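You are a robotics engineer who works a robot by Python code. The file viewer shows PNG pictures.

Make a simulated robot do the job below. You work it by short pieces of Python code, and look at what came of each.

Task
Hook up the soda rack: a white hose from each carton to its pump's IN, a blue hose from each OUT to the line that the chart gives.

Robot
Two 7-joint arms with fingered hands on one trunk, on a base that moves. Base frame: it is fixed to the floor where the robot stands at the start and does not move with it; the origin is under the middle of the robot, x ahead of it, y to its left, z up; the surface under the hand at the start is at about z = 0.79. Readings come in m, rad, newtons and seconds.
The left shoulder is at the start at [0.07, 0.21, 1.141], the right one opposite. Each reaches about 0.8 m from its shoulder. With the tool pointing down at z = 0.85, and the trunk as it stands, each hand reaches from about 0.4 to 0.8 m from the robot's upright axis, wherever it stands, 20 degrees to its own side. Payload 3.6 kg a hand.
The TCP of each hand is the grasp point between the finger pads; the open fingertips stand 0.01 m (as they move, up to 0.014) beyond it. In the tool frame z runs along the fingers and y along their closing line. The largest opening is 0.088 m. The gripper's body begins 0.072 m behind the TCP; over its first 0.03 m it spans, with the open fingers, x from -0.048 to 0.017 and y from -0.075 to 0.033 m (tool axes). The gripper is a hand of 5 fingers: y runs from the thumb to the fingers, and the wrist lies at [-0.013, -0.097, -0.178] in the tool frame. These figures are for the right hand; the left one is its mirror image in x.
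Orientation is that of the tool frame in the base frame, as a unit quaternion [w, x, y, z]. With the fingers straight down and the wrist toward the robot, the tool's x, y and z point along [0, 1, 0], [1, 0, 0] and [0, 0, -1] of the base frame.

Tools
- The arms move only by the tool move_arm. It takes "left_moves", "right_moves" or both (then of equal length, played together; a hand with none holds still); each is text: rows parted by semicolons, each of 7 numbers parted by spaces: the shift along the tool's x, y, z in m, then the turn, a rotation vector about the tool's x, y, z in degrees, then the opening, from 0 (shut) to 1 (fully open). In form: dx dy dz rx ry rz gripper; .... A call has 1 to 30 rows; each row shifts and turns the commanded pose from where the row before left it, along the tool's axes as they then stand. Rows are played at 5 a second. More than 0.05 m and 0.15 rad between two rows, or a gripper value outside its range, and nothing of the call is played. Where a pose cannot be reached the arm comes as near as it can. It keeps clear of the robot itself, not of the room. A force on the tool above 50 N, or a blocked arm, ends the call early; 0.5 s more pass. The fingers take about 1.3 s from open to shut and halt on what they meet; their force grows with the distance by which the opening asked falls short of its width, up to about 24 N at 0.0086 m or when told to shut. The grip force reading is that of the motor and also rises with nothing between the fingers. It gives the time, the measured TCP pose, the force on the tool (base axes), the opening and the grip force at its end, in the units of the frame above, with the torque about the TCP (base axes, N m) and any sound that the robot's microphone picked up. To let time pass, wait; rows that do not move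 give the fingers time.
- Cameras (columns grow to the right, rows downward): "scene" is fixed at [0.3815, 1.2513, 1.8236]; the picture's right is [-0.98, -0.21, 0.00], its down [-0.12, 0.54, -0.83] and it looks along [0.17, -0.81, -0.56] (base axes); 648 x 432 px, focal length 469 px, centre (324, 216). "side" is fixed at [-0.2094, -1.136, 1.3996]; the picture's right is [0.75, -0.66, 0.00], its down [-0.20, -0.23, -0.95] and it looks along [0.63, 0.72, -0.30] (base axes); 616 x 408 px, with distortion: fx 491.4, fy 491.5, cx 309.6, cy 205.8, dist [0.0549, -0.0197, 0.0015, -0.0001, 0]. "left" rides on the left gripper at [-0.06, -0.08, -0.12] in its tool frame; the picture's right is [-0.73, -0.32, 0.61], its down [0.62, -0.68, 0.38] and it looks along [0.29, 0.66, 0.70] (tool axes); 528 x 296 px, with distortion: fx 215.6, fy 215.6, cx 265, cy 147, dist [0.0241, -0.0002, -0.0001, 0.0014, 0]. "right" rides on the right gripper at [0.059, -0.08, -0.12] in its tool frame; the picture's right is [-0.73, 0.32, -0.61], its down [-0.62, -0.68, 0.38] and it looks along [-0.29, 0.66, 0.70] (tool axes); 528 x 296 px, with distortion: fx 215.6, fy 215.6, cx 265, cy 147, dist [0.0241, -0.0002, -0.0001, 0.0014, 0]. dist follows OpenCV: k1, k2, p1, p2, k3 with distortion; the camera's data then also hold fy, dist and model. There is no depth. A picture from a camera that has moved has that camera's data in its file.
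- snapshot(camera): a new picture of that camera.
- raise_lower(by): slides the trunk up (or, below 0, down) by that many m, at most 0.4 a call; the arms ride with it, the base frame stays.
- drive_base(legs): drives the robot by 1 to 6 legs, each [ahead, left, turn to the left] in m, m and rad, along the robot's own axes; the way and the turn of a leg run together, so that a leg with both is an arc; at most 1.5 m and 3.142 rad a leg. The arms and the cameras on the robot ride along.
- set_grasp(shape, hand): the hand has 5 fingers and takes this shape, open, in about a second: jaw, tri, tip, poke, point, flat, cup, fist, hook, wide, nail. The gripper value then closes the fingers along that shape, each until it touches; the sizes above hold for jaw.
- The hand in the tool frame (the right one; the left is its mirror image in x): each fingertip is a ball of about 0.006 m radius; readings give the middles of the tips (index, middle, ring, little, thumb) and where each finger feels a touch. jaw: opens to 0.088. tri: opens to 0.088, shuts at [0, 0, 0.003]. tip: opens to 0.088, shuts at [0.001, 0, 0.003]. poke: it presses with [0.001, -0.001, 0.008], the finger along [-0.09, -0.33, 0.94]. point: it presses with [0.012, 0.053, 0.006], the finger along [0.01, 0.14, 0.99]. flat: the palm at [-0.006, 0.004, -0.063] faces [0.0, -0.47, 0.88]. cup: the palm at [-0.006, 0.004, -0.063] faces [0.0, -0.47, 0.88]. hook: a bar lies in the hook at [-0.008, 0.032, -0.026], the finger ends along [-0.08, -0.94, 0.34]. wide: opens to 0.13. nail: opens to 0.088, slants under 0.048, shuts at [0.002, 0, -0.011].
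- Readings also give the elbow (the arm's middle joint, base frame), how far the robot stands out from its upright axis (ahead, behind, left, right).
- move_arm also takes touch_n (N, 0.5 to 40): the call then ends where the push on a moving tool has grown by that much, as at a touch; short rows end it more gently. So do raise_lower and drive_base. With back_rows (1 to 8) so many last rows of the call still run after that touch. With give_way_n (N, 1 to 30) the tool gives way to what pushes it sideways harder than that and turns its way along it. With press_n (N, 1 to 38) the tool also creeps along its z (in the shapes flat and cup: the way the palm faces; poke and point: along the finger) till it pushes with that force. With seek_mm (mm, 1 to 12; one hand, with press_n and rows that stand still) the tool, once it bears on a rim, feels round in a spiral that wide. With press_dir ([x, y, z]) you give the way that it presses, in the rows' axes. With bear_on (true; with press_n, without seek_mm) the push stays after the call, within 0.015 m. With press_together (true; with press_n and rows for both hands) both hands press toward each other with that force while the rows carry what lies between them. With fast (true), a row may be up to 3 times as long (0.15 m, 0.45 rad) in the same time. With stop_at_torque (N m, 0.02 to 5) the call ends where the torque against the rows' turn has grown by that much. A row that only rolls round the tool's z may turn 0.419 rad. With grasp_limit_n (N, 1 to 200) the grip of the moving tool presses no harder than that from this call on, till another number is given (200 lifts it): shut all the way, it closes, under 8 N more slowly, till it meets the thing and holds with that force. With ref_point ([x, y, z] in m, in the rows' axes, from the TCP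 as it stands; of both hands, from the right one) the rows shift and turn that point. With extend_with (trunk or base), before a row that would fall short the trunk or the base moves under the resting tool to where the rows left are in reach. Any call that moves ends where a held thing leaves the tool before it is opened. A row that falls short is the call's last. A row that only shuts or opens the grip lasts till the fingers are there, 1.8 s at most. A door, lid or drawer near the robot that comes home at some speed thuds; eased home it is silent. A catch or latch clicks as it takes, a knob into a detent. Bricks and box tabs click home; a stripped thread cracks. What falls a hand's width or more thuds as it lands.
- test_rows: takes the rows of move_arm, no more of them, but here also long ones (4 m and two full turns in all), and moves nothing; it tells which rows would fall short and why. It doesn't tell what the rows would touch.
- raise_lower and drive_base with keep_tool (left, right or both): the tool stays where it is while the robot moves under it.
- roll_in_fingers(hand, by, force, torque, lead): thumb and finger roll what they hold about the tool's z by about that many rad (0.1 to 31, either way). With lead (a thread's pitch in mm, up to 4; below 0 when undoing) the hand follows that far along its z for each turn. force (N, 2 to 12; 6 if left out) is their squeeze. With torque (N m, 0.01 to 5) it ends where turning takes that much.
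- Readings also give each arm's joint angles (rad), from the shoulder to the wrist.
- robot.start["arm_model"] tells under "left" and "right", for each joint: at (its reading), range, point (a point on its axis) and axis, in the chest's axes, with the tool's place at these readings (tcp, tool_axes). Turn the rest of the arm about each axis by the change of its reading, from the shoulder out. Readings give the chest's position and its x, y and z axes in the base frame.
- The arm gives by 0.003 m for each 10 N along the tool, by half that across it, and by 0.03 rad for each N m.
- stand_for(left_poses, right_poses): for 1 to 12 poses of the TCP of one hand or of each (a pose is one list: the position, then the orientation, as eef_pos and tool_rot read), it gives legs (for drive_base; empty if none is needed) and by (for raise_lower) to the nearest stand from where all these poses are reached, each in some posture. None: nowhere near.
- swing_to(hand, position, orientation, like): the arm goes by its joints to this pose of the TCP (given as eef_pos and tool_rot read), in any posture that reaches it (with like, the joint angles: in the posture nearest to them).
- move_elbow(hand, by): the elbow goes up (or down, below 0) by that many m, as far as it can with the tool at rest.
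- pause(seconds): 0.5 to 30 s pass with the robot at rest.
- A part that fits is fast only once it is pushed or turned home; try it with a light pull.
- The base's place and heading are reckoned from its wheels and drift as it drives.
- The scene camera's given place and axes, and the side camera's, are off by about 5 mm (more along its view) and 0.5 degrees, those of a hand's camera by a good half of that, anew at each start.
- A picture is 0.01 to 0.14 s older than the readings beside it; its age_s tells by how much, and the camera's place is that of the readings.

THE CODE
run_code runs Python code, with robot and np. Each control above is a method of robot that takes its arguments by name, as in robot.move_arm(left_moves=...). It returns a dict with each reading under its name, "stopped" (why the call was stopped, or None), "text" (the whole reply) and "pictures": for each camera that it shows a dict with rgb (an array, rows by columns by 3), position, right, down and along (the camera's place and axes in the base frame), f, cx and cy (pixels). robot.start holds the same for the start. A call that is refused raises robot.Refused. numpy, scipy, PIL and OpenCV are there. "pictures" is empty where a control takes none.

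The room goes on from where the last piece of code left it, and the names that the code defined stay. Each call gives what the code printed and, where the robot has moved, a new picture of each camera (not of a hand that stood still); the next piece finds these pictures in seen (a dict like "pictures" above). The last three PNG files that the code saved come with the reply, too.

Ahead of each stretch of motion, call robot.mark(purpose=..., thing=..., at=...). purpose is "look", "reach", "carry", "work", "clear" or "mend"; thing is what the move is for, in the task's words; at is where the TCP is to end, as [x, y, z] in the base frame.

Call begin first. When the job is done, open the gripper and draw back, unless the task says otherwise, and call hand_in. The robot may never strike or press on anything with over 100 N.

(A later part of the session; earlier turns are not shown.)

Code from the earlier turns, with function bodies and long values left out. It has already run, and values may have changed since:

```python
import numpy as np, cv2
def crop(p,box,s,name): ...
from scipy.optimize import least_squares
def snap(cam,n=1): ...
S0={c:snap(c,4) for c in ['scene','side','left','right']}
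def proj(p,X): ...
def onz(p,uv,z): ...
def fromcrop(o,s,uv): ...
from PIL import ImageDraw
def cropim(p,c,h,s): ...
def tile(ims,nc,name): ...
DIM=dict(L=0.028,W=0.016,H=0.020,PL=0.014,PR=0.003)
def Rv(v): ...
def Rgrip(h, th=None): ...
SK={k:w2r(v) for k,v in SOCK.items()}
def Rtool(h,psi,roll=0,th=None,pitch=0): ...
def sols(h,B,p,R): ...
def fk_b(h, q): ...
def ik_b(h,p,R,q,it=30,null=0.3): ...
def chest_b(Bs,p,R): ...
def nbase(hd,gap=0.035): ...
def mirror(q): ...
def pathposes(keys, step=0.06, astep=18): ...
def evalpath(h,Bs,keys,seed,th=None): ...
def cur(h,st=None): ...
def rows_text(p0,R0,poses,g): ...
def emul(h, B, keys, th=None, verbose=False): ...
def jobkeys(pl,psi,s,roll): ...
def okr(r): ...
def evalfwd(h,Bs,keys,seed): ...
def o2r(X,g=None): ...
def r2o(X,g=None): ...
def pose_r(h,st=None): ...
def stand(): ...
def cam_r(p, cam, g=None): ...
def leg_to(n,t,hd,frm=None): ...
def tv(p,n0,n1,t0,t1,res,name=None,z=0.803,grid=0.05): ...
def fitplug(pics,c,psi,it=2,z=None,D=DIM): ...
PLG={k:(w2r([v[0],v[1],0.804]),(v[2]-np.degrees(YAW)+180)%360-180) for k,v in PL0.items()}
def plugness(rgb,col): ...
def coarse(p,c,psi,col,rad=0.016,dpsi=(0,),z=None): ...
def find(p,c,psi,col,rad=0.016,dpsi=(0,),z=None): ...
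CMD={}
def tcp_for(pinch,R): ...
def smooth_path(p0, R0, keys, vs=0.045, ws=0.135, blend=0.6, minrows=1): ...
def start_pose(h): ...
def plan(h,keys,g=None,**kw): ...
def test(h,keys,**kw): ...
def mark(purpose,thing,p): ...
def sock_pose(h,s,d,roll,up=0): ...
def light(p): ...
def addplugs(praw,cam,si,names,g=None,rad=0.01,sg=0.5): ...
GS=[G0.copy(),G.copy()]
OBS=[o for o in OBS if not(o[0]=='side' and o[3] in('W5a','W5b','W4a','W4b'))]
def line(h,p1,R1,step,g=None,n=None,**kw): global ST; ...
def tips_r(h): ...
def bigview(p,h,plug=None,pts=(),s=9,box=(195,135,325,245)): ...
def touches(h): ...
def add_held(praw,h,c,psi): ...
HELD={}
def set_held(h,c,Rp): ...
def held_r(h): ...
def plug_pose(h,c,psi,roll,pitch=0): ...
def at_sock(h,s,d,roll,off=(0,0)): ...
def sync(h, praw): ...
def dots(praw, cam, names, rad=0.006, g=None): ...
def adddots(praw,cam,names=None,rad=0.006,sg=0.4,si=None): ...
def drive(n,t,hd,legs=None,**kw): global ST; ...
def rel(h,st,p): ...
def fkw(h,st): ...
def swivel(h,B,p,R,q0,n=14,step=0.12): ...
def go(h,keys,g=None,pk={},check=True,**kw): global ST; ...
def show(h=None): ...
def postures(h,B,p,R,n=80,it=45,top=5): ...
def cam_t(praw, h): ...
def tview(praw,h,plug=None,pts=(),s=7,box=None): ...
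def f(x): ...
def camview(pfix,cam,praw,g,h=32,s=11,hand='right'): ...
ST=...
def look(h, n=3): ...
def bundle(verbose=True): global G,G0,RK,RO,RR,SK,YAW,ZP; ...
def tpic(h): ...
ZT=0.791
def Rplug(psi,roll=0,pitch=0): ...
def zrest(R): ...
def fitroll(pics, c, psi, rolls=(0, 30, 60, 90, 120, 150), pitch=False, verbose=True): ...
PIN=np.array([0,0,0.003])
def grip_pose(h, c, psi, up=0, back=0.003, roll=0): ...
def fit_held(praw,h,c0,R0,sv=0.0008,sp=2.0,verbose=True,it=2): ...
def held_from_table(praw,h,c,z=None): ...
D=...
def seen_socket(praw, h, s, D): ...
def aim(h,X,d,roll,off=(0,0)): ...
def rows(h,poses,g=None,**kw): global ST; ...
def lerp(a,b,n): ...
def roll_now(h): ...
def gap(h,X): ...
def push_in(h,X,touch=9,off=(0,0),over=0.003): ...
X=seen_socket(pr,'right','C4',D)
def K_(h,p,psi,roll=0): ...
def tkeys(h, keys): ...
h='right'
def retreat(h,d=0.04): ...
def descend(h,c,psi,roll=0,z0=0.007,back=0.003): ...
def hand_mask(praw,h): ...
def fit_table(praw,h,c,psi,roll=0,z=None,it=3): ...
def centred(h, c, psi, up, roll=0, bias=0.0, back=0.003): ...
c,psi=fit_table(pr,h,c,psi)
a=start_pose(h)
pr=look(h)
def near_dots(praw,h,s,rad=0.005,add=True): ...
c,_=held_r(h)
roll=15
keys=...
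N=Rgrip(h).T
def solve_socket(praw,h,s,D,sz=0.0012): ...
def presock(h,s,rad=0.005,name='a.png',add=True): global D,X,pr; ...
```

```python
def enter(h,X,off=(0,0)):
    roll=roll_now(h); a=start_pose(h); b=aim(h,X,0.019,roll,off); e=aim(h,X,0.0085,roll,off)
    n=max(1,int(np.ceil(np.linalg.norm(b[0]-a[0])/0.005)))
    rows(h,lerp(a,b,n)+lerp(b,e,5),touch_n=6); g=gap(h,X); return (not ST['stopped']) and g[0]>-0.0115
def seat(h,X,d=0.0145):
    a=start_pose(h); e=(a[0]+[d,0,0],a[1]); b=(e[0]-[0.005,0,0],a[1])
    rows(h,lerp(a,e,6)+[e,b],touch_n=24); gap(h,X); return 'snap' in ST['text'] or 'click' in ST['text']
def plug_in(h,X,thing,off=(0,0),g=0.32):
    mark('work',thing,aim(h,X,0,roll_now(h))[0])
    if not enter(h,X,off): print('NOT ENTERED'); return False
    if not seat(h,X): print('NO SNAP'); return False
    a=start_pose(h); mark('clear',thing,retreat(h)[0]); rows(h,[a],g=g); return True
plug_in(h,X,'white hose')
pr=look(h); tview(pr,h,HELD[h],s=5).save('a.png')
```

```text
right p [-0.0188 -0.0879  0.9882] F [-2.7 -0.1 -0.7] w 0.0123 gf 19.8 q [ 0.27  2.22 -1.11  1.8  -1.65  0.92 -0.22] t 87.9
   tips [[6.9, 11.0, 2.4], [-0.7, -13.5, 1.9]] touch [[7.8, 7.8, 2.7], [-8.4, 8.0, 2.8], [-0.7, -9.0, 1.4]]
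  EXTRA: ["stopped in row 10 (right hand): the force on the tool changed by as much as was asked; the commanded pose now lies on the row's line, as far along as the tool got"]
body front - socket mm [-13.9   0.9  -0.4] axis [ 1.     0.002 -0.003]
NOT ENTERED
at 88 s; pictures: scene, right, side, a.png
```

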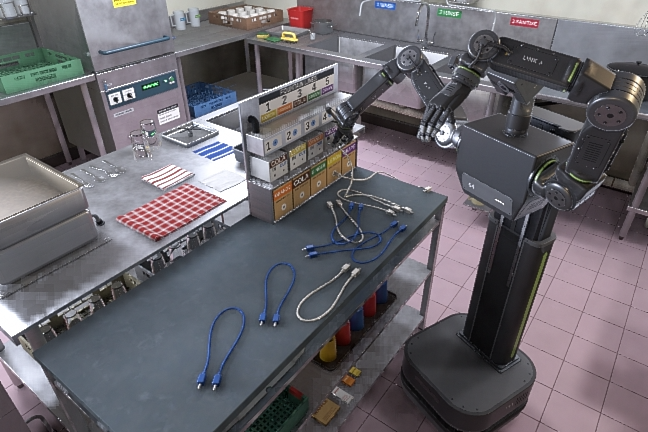

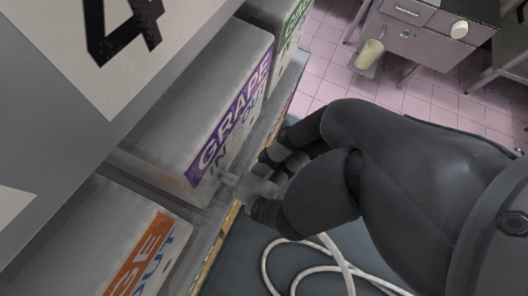

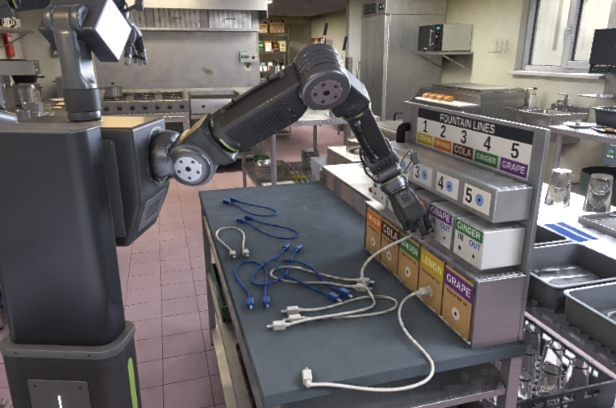

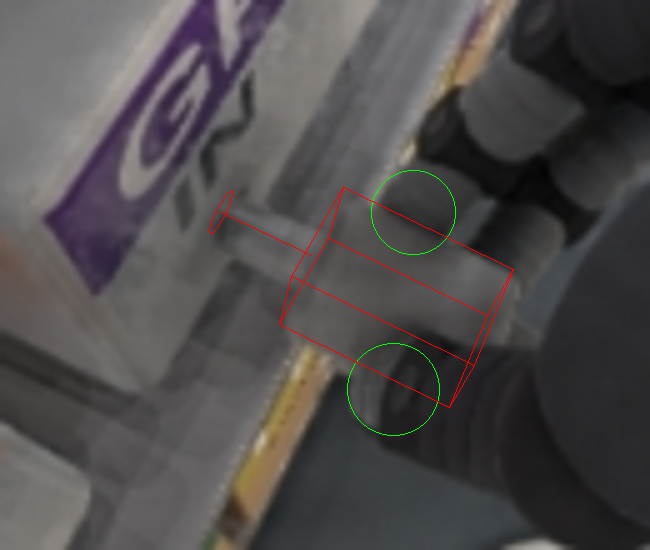

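```python
def zoom(praw,h,box=None,s=14,pts=(),plug=None):
    box=box or ((198,150,262,202) if h=='right' else (268,150,332,202))
    a=praw['rgb'][box[1]:box[3],box[0]:box[2]].astype(float); lo,hi=np.percentile(a,1),np.percentile(a,99.5)
    q=dict(praw); q['rgb']=np.clip((praw['rgb']-lo)/(hi-lo)*255,0,255).astype(np.uint8)
    return tview(q,h,plug,pts,s,box)
pr=look(h,6); pt,R=pose_r(h); zoom(pr,h,pts=[R.T@(X-pt)]).save('a.png')
ps=snap('side',5); i,o=cropim(ps,proj(cam_r(ps,'side'),X)[0],20,18); i.save('b.png')
```

```text
at 88 s; pictures: a.png, b.png
```

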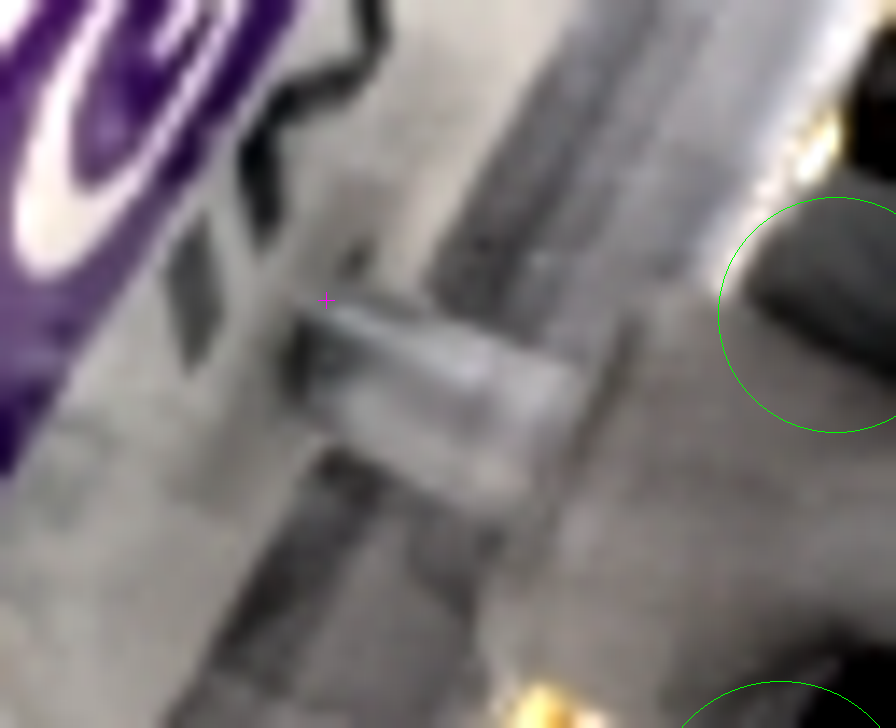

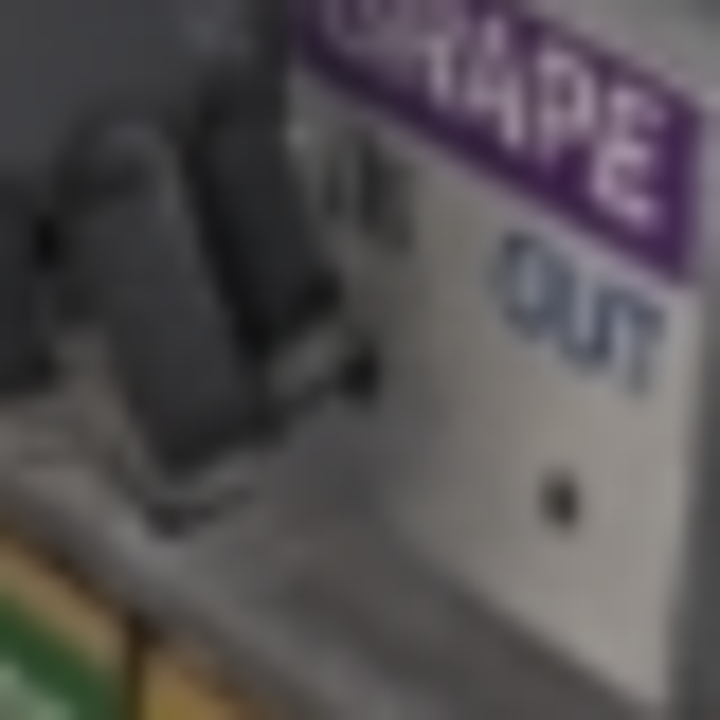

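```python
def lateral(praw,h,uv_pin,uv_hole):
    # shift in the rack's face that lays the pin's tip on the hole, across the line of sight
    p=cam_r(praw,h); c,Rp=held_r(h); tip=c+Rp[:,0]*(DIM['L']/2+DIM['PL']); v=tip-p['position']; u=np.cross([1,0,0],v); u/=np.linalg.norm(u)
    J=np.c_[(proj(p,tip+u*0.001)-proj(p,tip))[0],(proj(p,tip+[0.001,0,0])-proj(p,tip))[0]]; s=np.linalg.solve(J,np.array(uv_hole)-uv_pin); print('across mm',s[0].round(1),'ahead',s[1].round(1),u.round(2)); return u*s[0]*0.001
d=lateral(pr,h,fromcrop((198,150),14,(312,348)),fromcrop((198,150),14,(326,300)))
a=start_pose(h); b=(a[0]+[-0.003,0,0],a[1]); b2=(b[0]+d,a[1]); e=(a[0]+d+[0.0055,0,0],a[1])
mark('mend','white hose',e[0]); rows(h,[b,b2]+lerp(b2,e,4),touch_n=6); g=gap(h,X)
if not ST['stopped'] and g[0]>-0.0115:
    mark('work','white hose',e[0]+[0.009,0,0])
    if seat(h,X): a=start_pose(h); mark('clear','white hose',retreat(h)[0]); rows(h,[a],g=0.32)
pr=look(h); zoom(pr,h,s=9).save('a.png')
```

```text
across mm -2.4 ahead 0.5 [ 0.    0.97 -0.26]
right p [-0.018  -0.0914  0.9885] F [-2.4  0.1 -0.6] w 0.0131 gf 20.2 q [ 0.27  2.22 -1.12  1.8  -1.65  0.91 -0.23] t 89.6
   tips [[6.5, 11.2, 2.7], [-0.1, -12.7, 2.4]] touch [[5.3, 7.2, 3.6], [-7.4, 7.4, 2.4], [-1.1, -8.6, 1.7]]
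  EXTRA: ["stopped in row 6 (right hand): the force on the tool changed by as much as was asked; the commanded pose now lies on the row's line, as far along as the tool got"]
body front - socket mm [-13.   -2.6  -0.1] axis [ 1.    -0.001 -0.003]
at 90 s; pictures: scene, right, side, a.png
```

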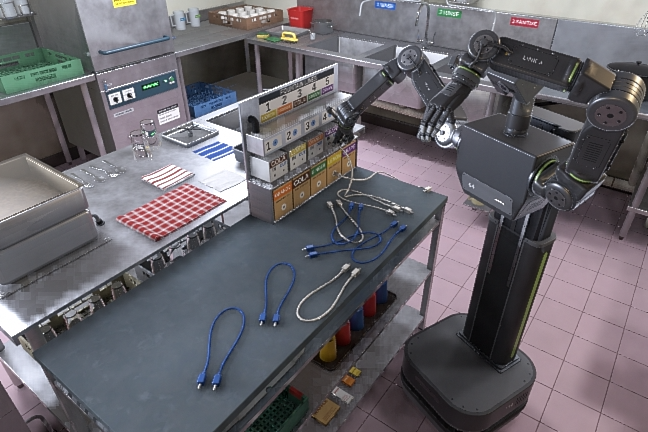

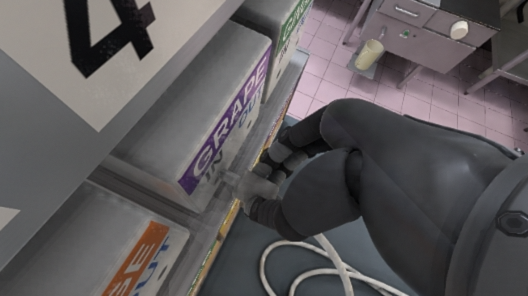

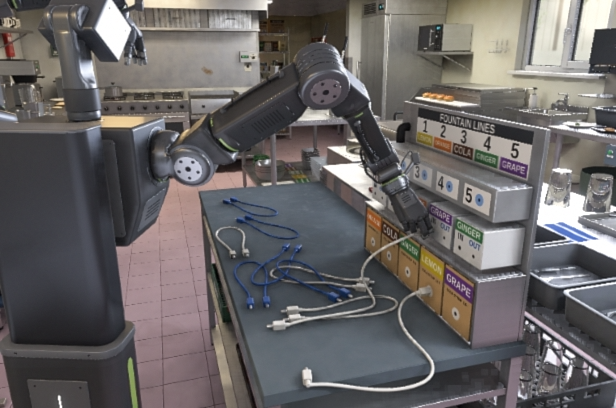

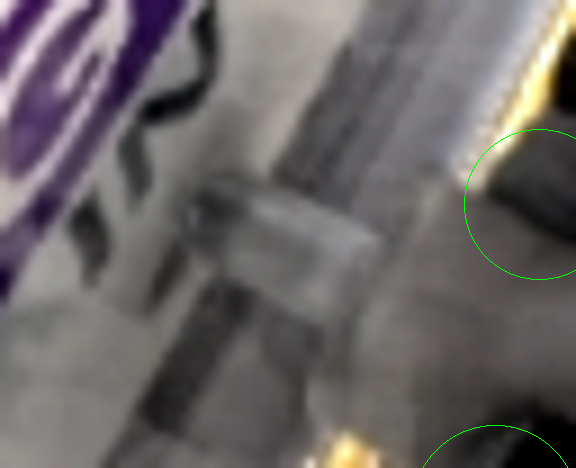

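```python
ps=snap('side',12); p=cam_r(ps,'side'); p0=cam_r(S0['side'],'side')
def sidezoom(ps,Xs,pts=(),h_=14,s=24):
    p=cam_r(ps,'side'); uv=proj(p,Xs)[0]; x,y=int(round(uv[0])),int(round(uv[1])); a=ps['rgb'][y-h_:y+h_,x-h_:x+h_].astype(float); lo,hi=np.percentile(a,0.5),np.percentile(a,99.5)
    q=dict(p); q['rgb']=np.clip((ps['rgb']-lo)/(hi-lo)*255,0,255).astype(np.uint8); i,o=cropim(q,uv,h_,s); d=ImageDraw.Draw(i)
    for P_,col in zip(pts,[(255,0,255),(255,0,0),(255,0,0)]):
        u=(proj(p,P_)[0]-o+.5)*s-.5; d.line([u[0]-8,u[1],u[0]+8,u[1]],fill=col); d.line([u[0],u[1]-8,u[0],u[1]+8],fill=col)
    return i
c,Rp=held_r(h); off=SK['I4']-X
tile([sidezoom(S0['side'],SK['I4'],[SK['I4']]),sidezoom(ps,SK['I4'],[SK['I4'],c+off+Rp[:,0]*0.0275,c+off+Rp[:,0]*0.0133])],2,'a.png')
pr=look(h,8); pt,R=pose_r(h); zoom(pr,h,pts=[R.T@(X-pt)]).save('b.png')
```

```text
at 90 s; pictures: a.png, b.png
```

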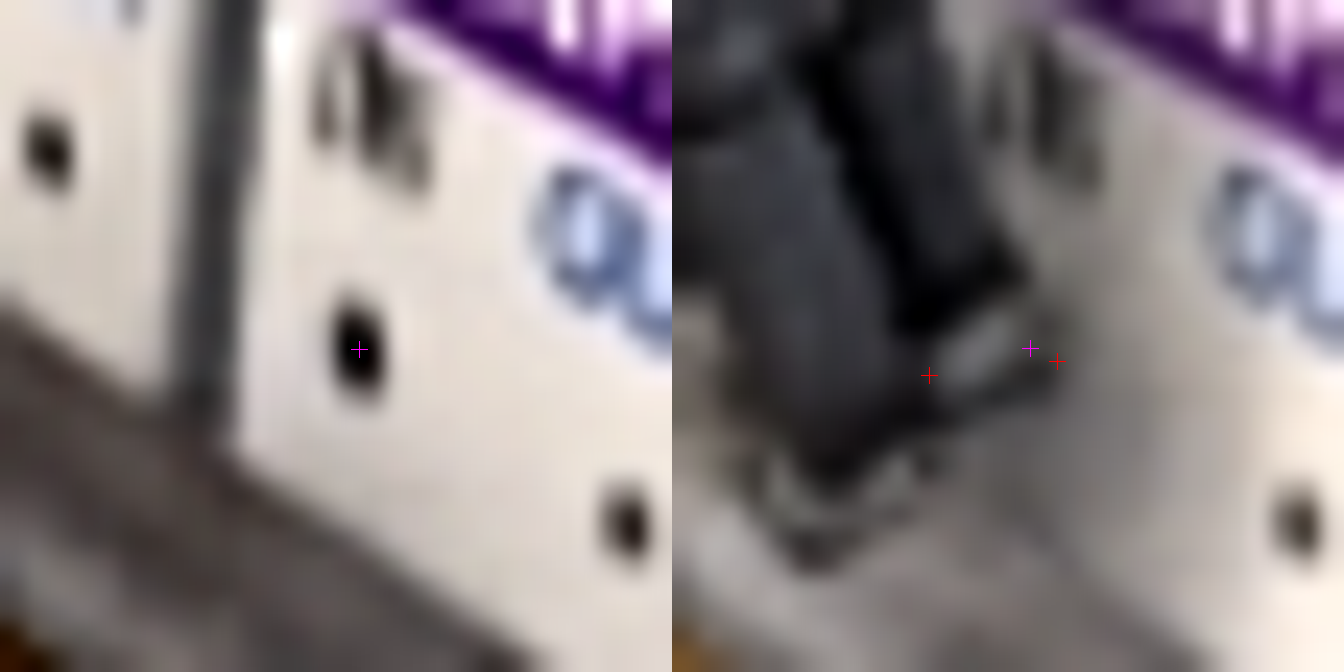

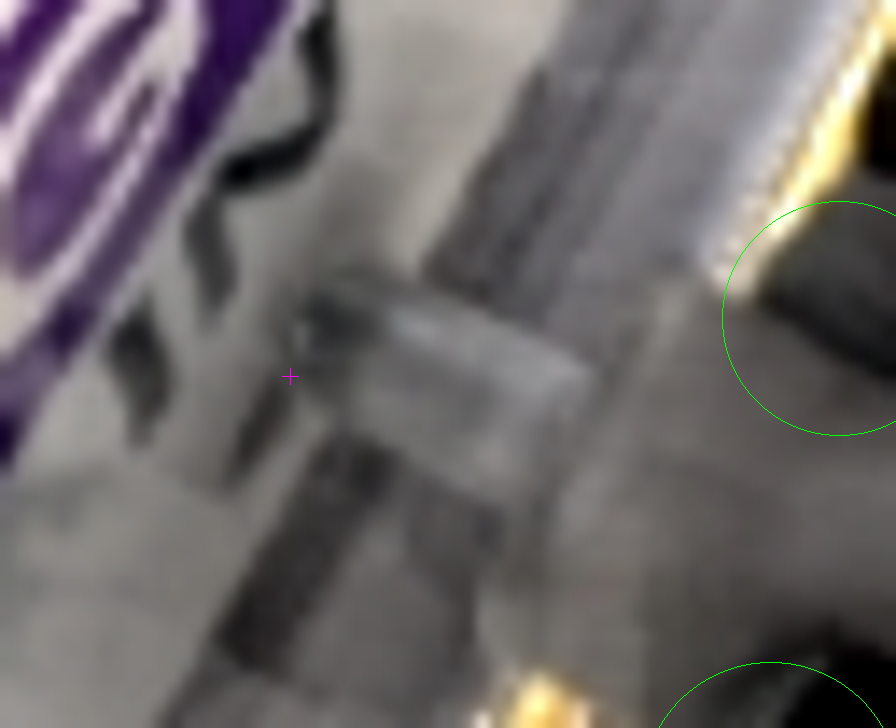

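```python
def seek(h,mm=5,n=15,nrows=3):
    global ST
    _,R=pose_r(h); d=R.T@np.array([1.0,0,0])
    ST=robot.move_arm(**{h+'_moves':'; '.join(['0 0 0 0 0 0 0']*nrows)},press_n=n,seek_mm=mm,press_dir=[float(v) for v in d]); CMD.pop(h,None); show(h); return gap(h,X)
u=np.array([0,0.97,-0.26]); a=start_pose(h); b=(a[0]+[-0.003,0,0],a[1]); b2=(b[0]+u*0.0035,a[1])
mark('mend','white hose',b2[0]+[0.016,0,0]); rows(h,[b,b2])
pr=look(h,4); pt,R=pose_r(h); zoom(pr,h,s=10,pts=[R.T@(X-pt)]).save('a.png'); gap(h,X)
```

```text
right p [-0.0206 -0.0868  0.9883] F [-0.2  0.5 -0.4] w 0.013 gf 13.7 q [ 0.27  2.22 -1.11  1.82 -1.66  0.92 -0.21] t 90.4
   tips [[6.5, 11.2, 2.7], [1.1, -13.5, 1.6]] touch [[6.0, 8.0, 2.7], [-6.2, 7.2, 1.5], [-0.1, -9.3, 2.1]]
body front - socket mm [-15.7   0.9  -0.5] axis [ 1.    -0.001 -0.002]
at 90 s; pictures: scene, right, side, a.png
```

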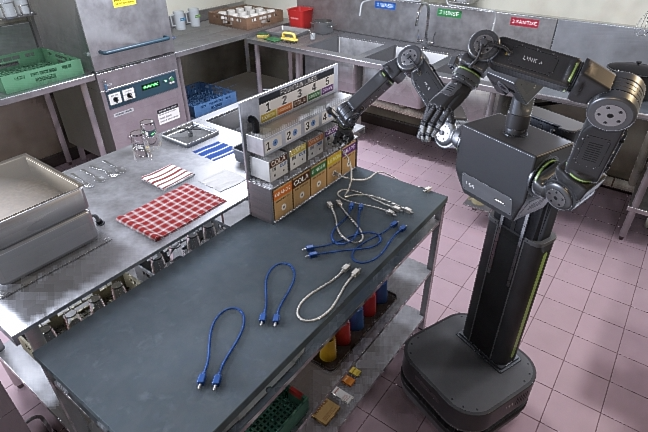

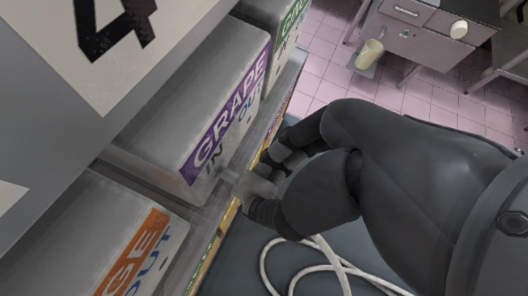

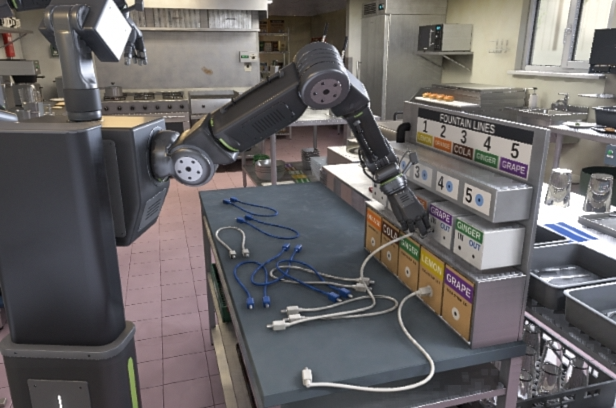

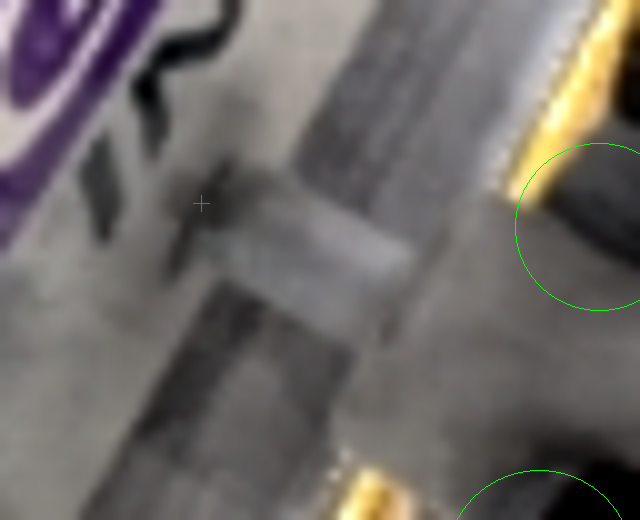

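```python
ps=snap('side',12); c,Rp=held_r(h); off=SK['I4']-X
tile([sidezoom(S0['side'],SK['I4'],[SK['I4']]),sidezoom(ps,SK['I4'],[SK['I4'],c+off+Rp[:,0]*0.0275,c+off+Rp[:,0]*0.0133])],2,'a.png')
print(proj(cam_r(ps,'side'),SK['I4']+np.eye(3)*0.001)-proj(cam_r(ps,'side'),SK['I4']))
```

```text
[[ 0.3731 -0.0427]
 [-0.2168 -0.1392]
 [ 0.0292 -0.3918]]
at 90 s; pictures: a.png
```

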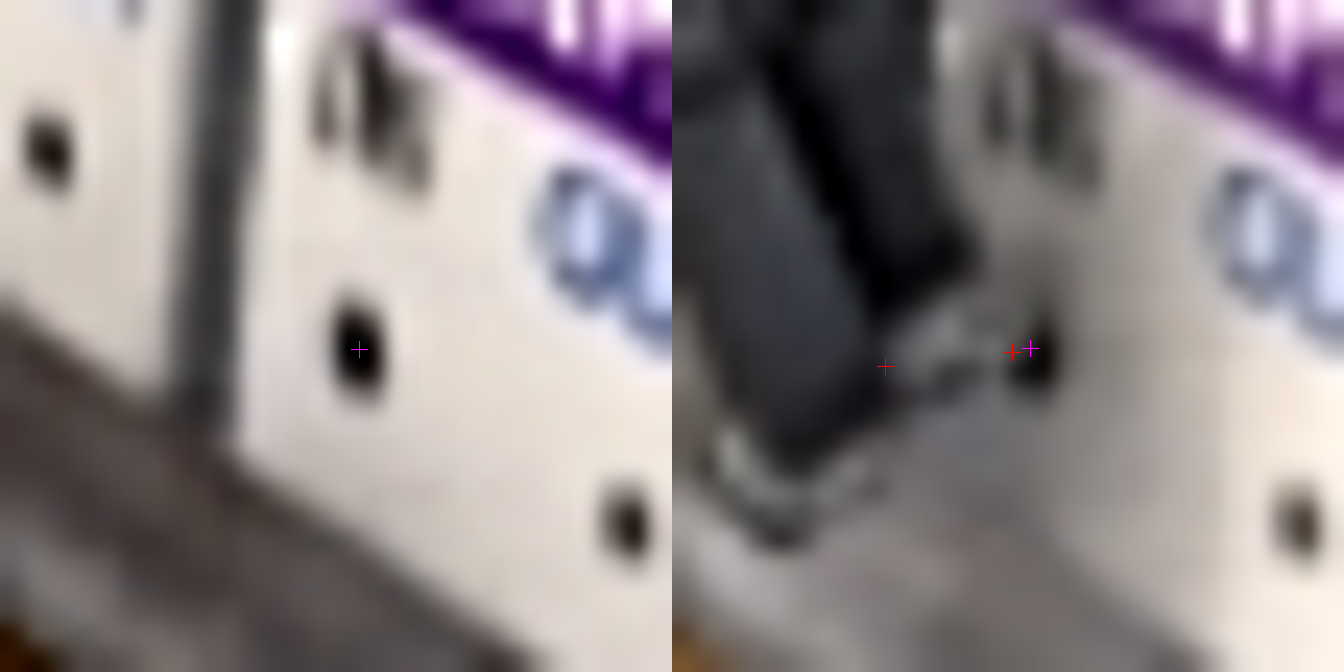

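```python
a=start_pose(h); mark('work','white hose',a[0]+[0.016,0,-0.002]); rows(h,[(a[0]+[0,-0.0004,-0.0017],a[1])]); gap(h,X)
seek(h,5,15)
pr=look(h,4); zoom(pr,h,s=10,plug=HELD[h]).save('a.png'); gap(h,X)
```

```text
right p [-0.0196 -0.088   0.9868] F [0.2 0.9 0.3] w 0.0127 gf 13.8 q [ 0.26  2.22 -1.11  1.81 -1.66  0.92 -0.21] t 91.1
   tips [[6.5, 11.2, 2.7], [-0.8, -12.9, 1.8]] touch [[6.3, 8.6, 3.3], [-7.0, 6.6, 2.8], [0.5, -8.4, 2.6]]
body front - socket mm [-14.7   0.8  -1.8] axis [ 1.     0.002 -0.003]
right p [-0.0016 -0.0894  0.9875] F [-7.4 -0.2  2.9] w 0.013 gf 19.9 q [ 0.27  2.14 -1.06  1.62 -1.49  1.02 -0.48] t 104.5
   tips [[5.0, 11.3, 2.9], [-1.8, -12.4, 2.2]] touch [[5.1, 8.5, 1.5], [-7.5, 7.9, 2.0], [-2.2, -9.8, 1.7]]
  EXTRA: ['the right tool went since the first touch: [0.0104, -0.0053, 0.0017]', 'heard: snap', 'stopped in row 3 (right hand): it sank and bears again, or is held from two sides; the commanded pose is now the measured one']
body front - socket mm [ 2.7 -0.4 -3.1] axis [ 0.993  0.011 -0.119]
body front - socket mm [ 3.4  0.5 -2.6] axis [ 0.993  0.01  -0.119]
at 104 s; pictures: scene, right, side, a.png
```

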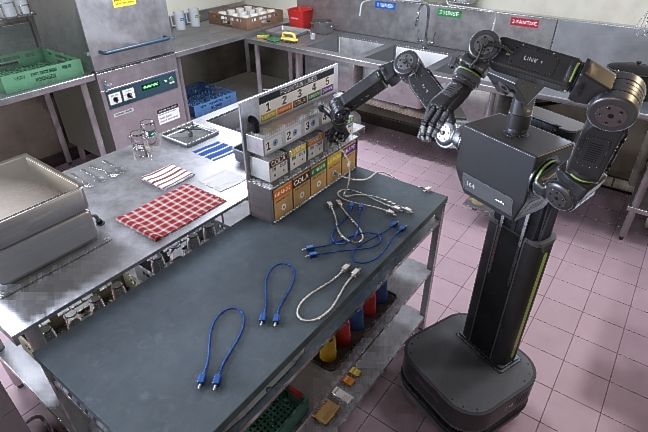

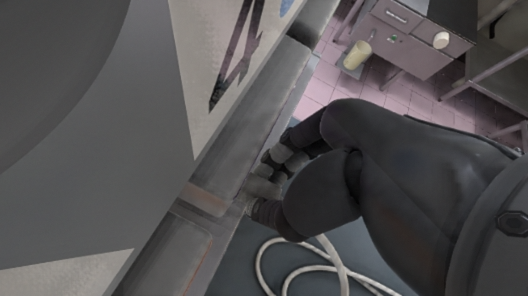

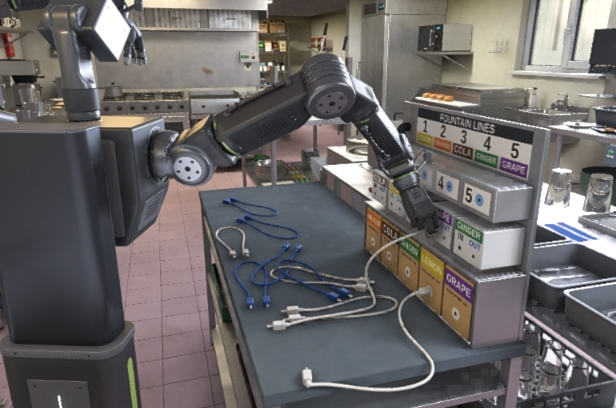

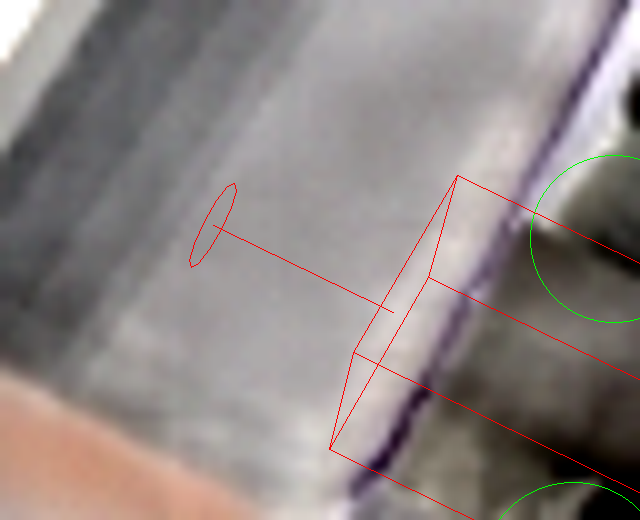

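```python
a=start_pose(h); mark('clear','white hose',retreat(h)[0]); rows(h,[(a[0]+[-0.002,0,0],a[1])]*2,g=0.30)
def survey(n0=-0.46,n1=0.0,t0=-0.33,t1=0.2,res=0.0007,name='a.png',z=0.798):
    global PS,PC
    PS=cam_r(snap('side',4),'side'); PC=cam_r(snap('scene',4),'scene')
    tile([tv(PS,n0,n1,t0,t1,res,z=z),tv(PC,n0,n1,t0,t1,res,z=z)],2,name)
survey(); crop(PS,(230,220,470,400),5,'b.png')
```

```text
right p [-0.0015 -0.0892  0.9871] F [ 0.1 -0.2 -0.6] w 0.028 gf 0.0 q [ 0.27  2.14 -1.06  1.62 -1.49  1.02 -0.48] t 105.5
at 106 s; pictures: scene, right, side, a.png, b.png
```

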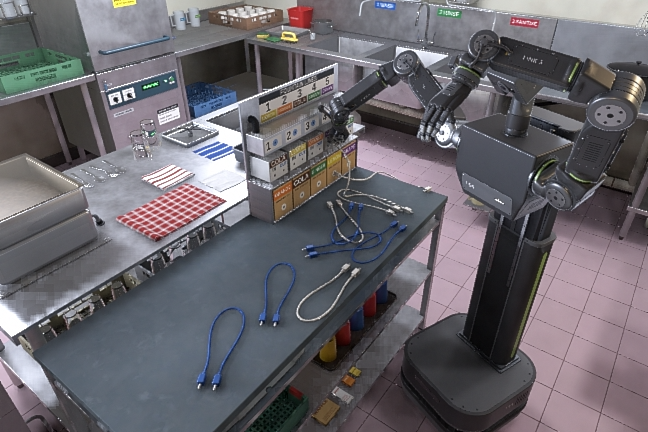

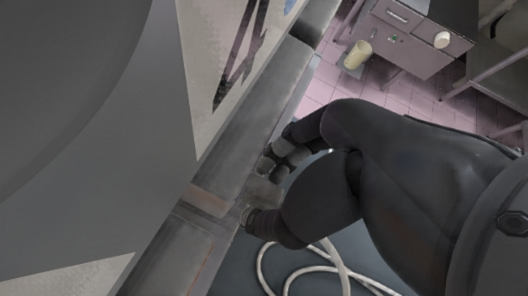

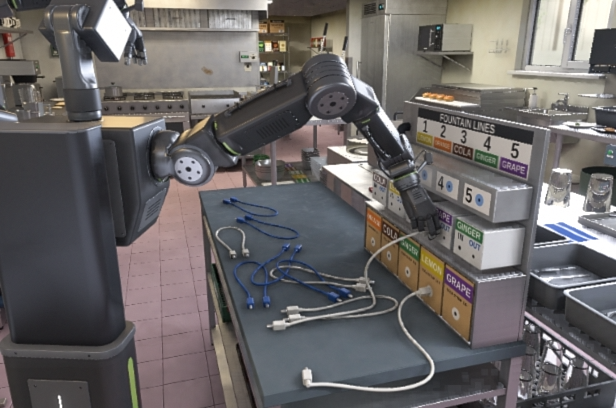

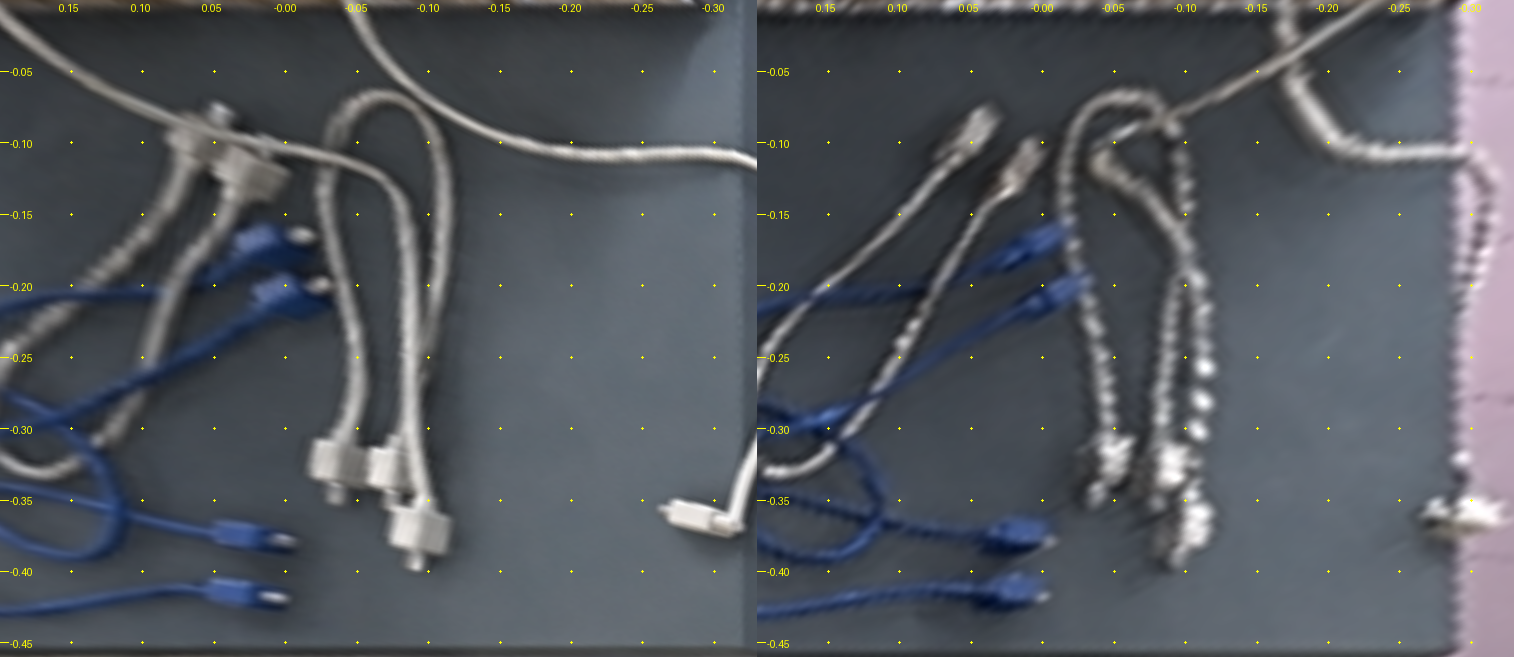

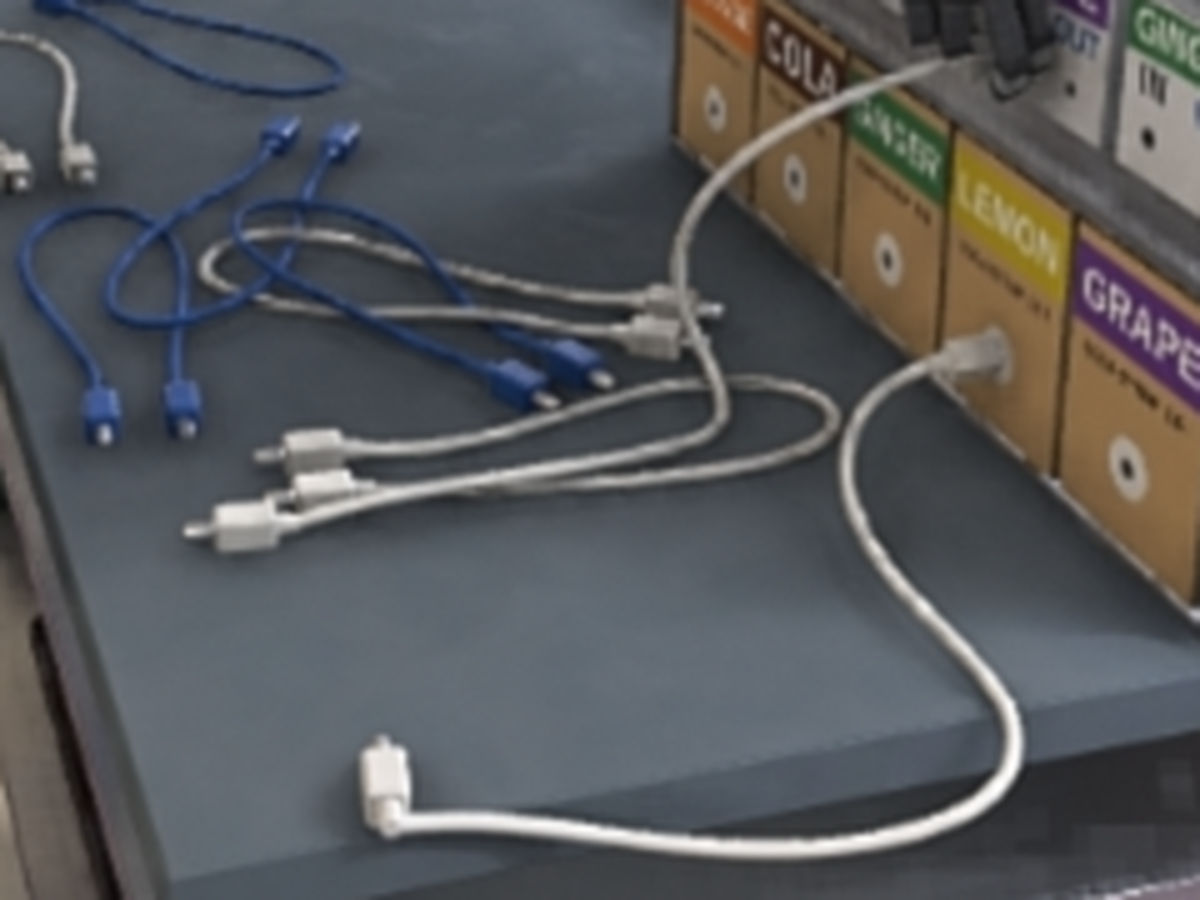

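```python
c,psi,e,s=find(PS,(-0.371,-0.095),178,'W',0.006,dpsi=(-8,0,8)); print(c,psi,e,s)
c_,psi_,e,s=find(PC,(-0.371,-0.095),178,'W',0.008,dpsi=(-8,0,8)); print(c_,psi_,e,s); print(PLG['W1b'])
def hover_pose(h,c,psi,up=0.04,roll=0):
    p,R=grip_pose(h,c,psi,up,roll=roll); return p-R[:,1]*up*0.42,R
keys=[retreat(h,0.045),K_(h,[-0.13,-0.11,1.06],325,20),K_(h,[-0.27,-0.13,1.0],255,20),hover_pose(h,c,psi,0.10),hover_pose(h,c,psi,0.035)]
nxt=[grip_pose(h,c,psi,0),grip_pose(h,c,psi,0.06),K_(h,[-0.33,-0.14,0.92],235,15),K_(h,[-0.24,-0.2,0.92],290,25),K_(h,[-0.12,-0.225,0.87],345,25),sock_pose(h,'C5',0.04,25),sock_pose(h,'C5',-0.006,25)]
print(tkeys(h,keys+nxt))
mark('reach','white hose',grip_pose(h,c,psi)[0])
if go(h,keys,g=0.285,pk=dict(vs=0.04)):
    pr=look(h); c,psi=fit_table(pr,h,c,psi); pt,R=pose_r(h); cb,pb=PLG['W1b']
    tview(pr,h,(R.T@(c-pt),R.T@Rplug(psi)),[R.T@(cb+Rplug(pb)[:,0]*0.0275-pt)]).save('a.png'); print(c,psi,cb+Rplug(pb)[:,0]*0.0275)
```

```text
[-0.3711 -0.094   0.7982] 172.20233554120657 15.179757663410822 0.9628959
[-0.3707 -0.0974  0.7982] 169.10198922530293 16.428921366384095 0.61060804
(array([-0.33  , -0.0784,  0.7982]), np.float64(172.58617871728373))
every row is in reach
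go 29 rows; off mm [ 2.2 -0.1 -2.2] deg [0.03 0.06 0.02]
right p [-0.3667 -0.1093  0.8337] F [-0.6  0.5  0.6] w 0.0234 gf 0.0 q [ 1.01  2.27 -2.35  2.08 -0.04  0.57  1.14] t 111.9
table fit shift mm [-0.5  1.  -0.2] psi 171.6 e 15.2
[-0.3716 -0.093   0.798 ] 171.64169056911308 [-0.3572 -0.0748  0.7982]
at 112 s; pictures: scene, right, side, a.png
```

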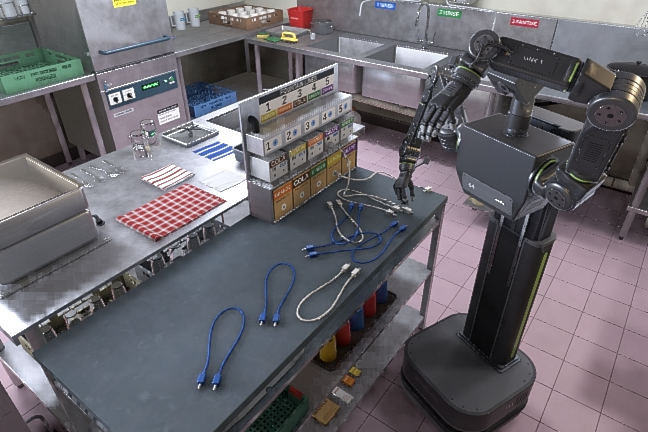

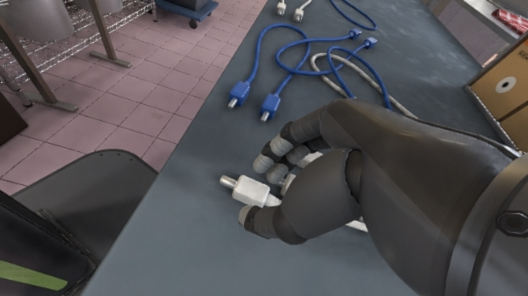

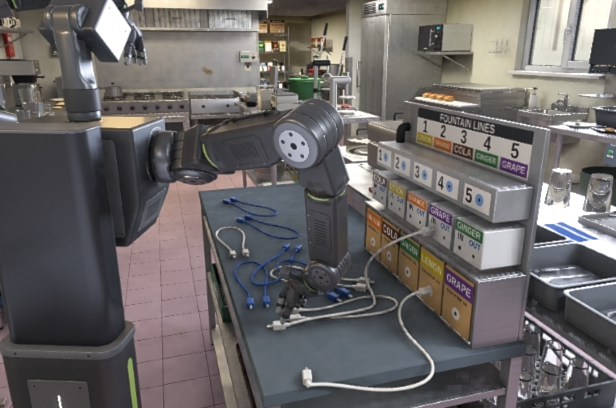

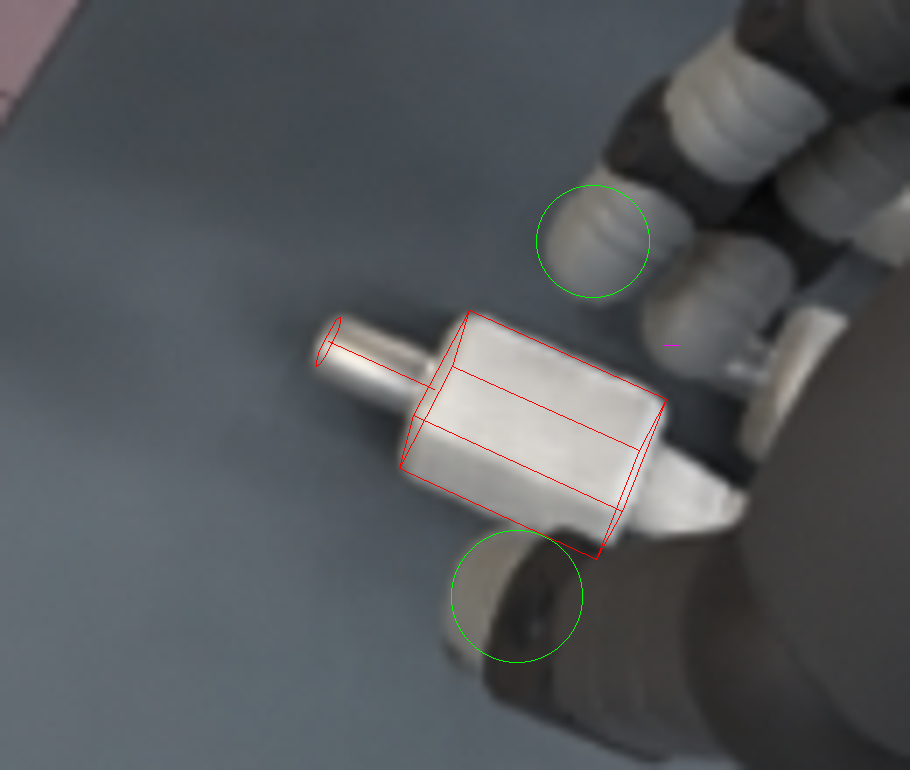

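```python
def land(h,c,psi,roll=0,back=0.003,ahead=0.0,bias=0.0):
    a=start_pose(h); m=centred(h,c,psi,0.020,roll,bias,back-ahead); b=centred(h,c,psi,0.006,roll,bias,back-ahead); b2=centred(h,c,psi,0.005,roll,bias,back); e=centred(h,c,psi,-0.002,roll,bias,back)
    n=max(1,int(np.ceil(np.linalg.norm(m[0]-a[0])/0.005)))
    rows(h,lerp(a,m,n)+lerp(m,b,3)+([b2] if ahead else [])+lerp(b2,e,4),touch_n=3.0)
    z=tips_r(h)[[0,1,4],2]-ZT; print('   tips z',z.round(4)); return z.min()<0.0095
def close(h,c,name='a.png',limit=20,lift=0.0015):
    global pr
    a=start_pose(h); rows(h,[a,a],g=0.0,grasp_limit_n=limit)
    pr=look(h); pt,R=pose_r(h); N=Rgrip(h).T; ft=np.array(ST[h+'_fingertips']); mid=((ft[0]+ft[1])/2+ft[4])/2
    c=np.array(c,float); c[2]=zrest(R@N)+lift; ct=R.T@(c-pt); ct[1]=mid[1]; print('from table',(N.T@(ct-PIN)*1000).round(1))
    fit_held(pr,h,ct,N); tview(pr,h,HELD[h],s=6).save(name)
    t=touches(h); return t is not None and len(t)>=3
if land(h,c,psi,back=0.0015,ahead=0.003): print(close(h,c))
```

```text
right p [-0.3677 -0.0947  0.8035] F [-0.9  0.6  0.4] w 0.0234 gf 0.0 q [ 1.13  2.19 -2.46  2.05 -0.    0.49  1.12] t 115.0
   tips [[7.3, 19.2, 4.2], [-0.2, -18.9, 3.3]] touch [[-12.2, 16.4, 9.6]]
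  EXTRA: ["stopped in row 13 (right hand): the force on the tool changed by as much as was asked; the commanded pose now lies on the row's line, as far along as the tool got"]
   tips z [0.0116 0.0065 0.0095]
right p [-0.3677 -0.0947  0.8034] F [-0.4  0.8  1.6] w 0.0112 gf 13.9 q [ 1.13  2.19 -2.46  2.05 -0.    0.49  1.12] t 116.5
   tips [[6.6, 11.9, 3.9], [-0.2, -11.7, 2.0]] touch [[7.4, 8.6, 3.9], [-9.6, 9.8, 3.4], [0.0, -8.5, 2.1]]
from table [ 3.  -0.3 -1.4]
held: centre [ 2.  -0.7 -2.3] tip [29.5 -0.4 -3.3] roll/pitch/yaw [-1.7  2.1  0.8] change [-1.  -0.4 -0.9 -1.7  2.1  0.8] e 19.5
True
at 117 s; pictures: scene, right, side, a.png
```

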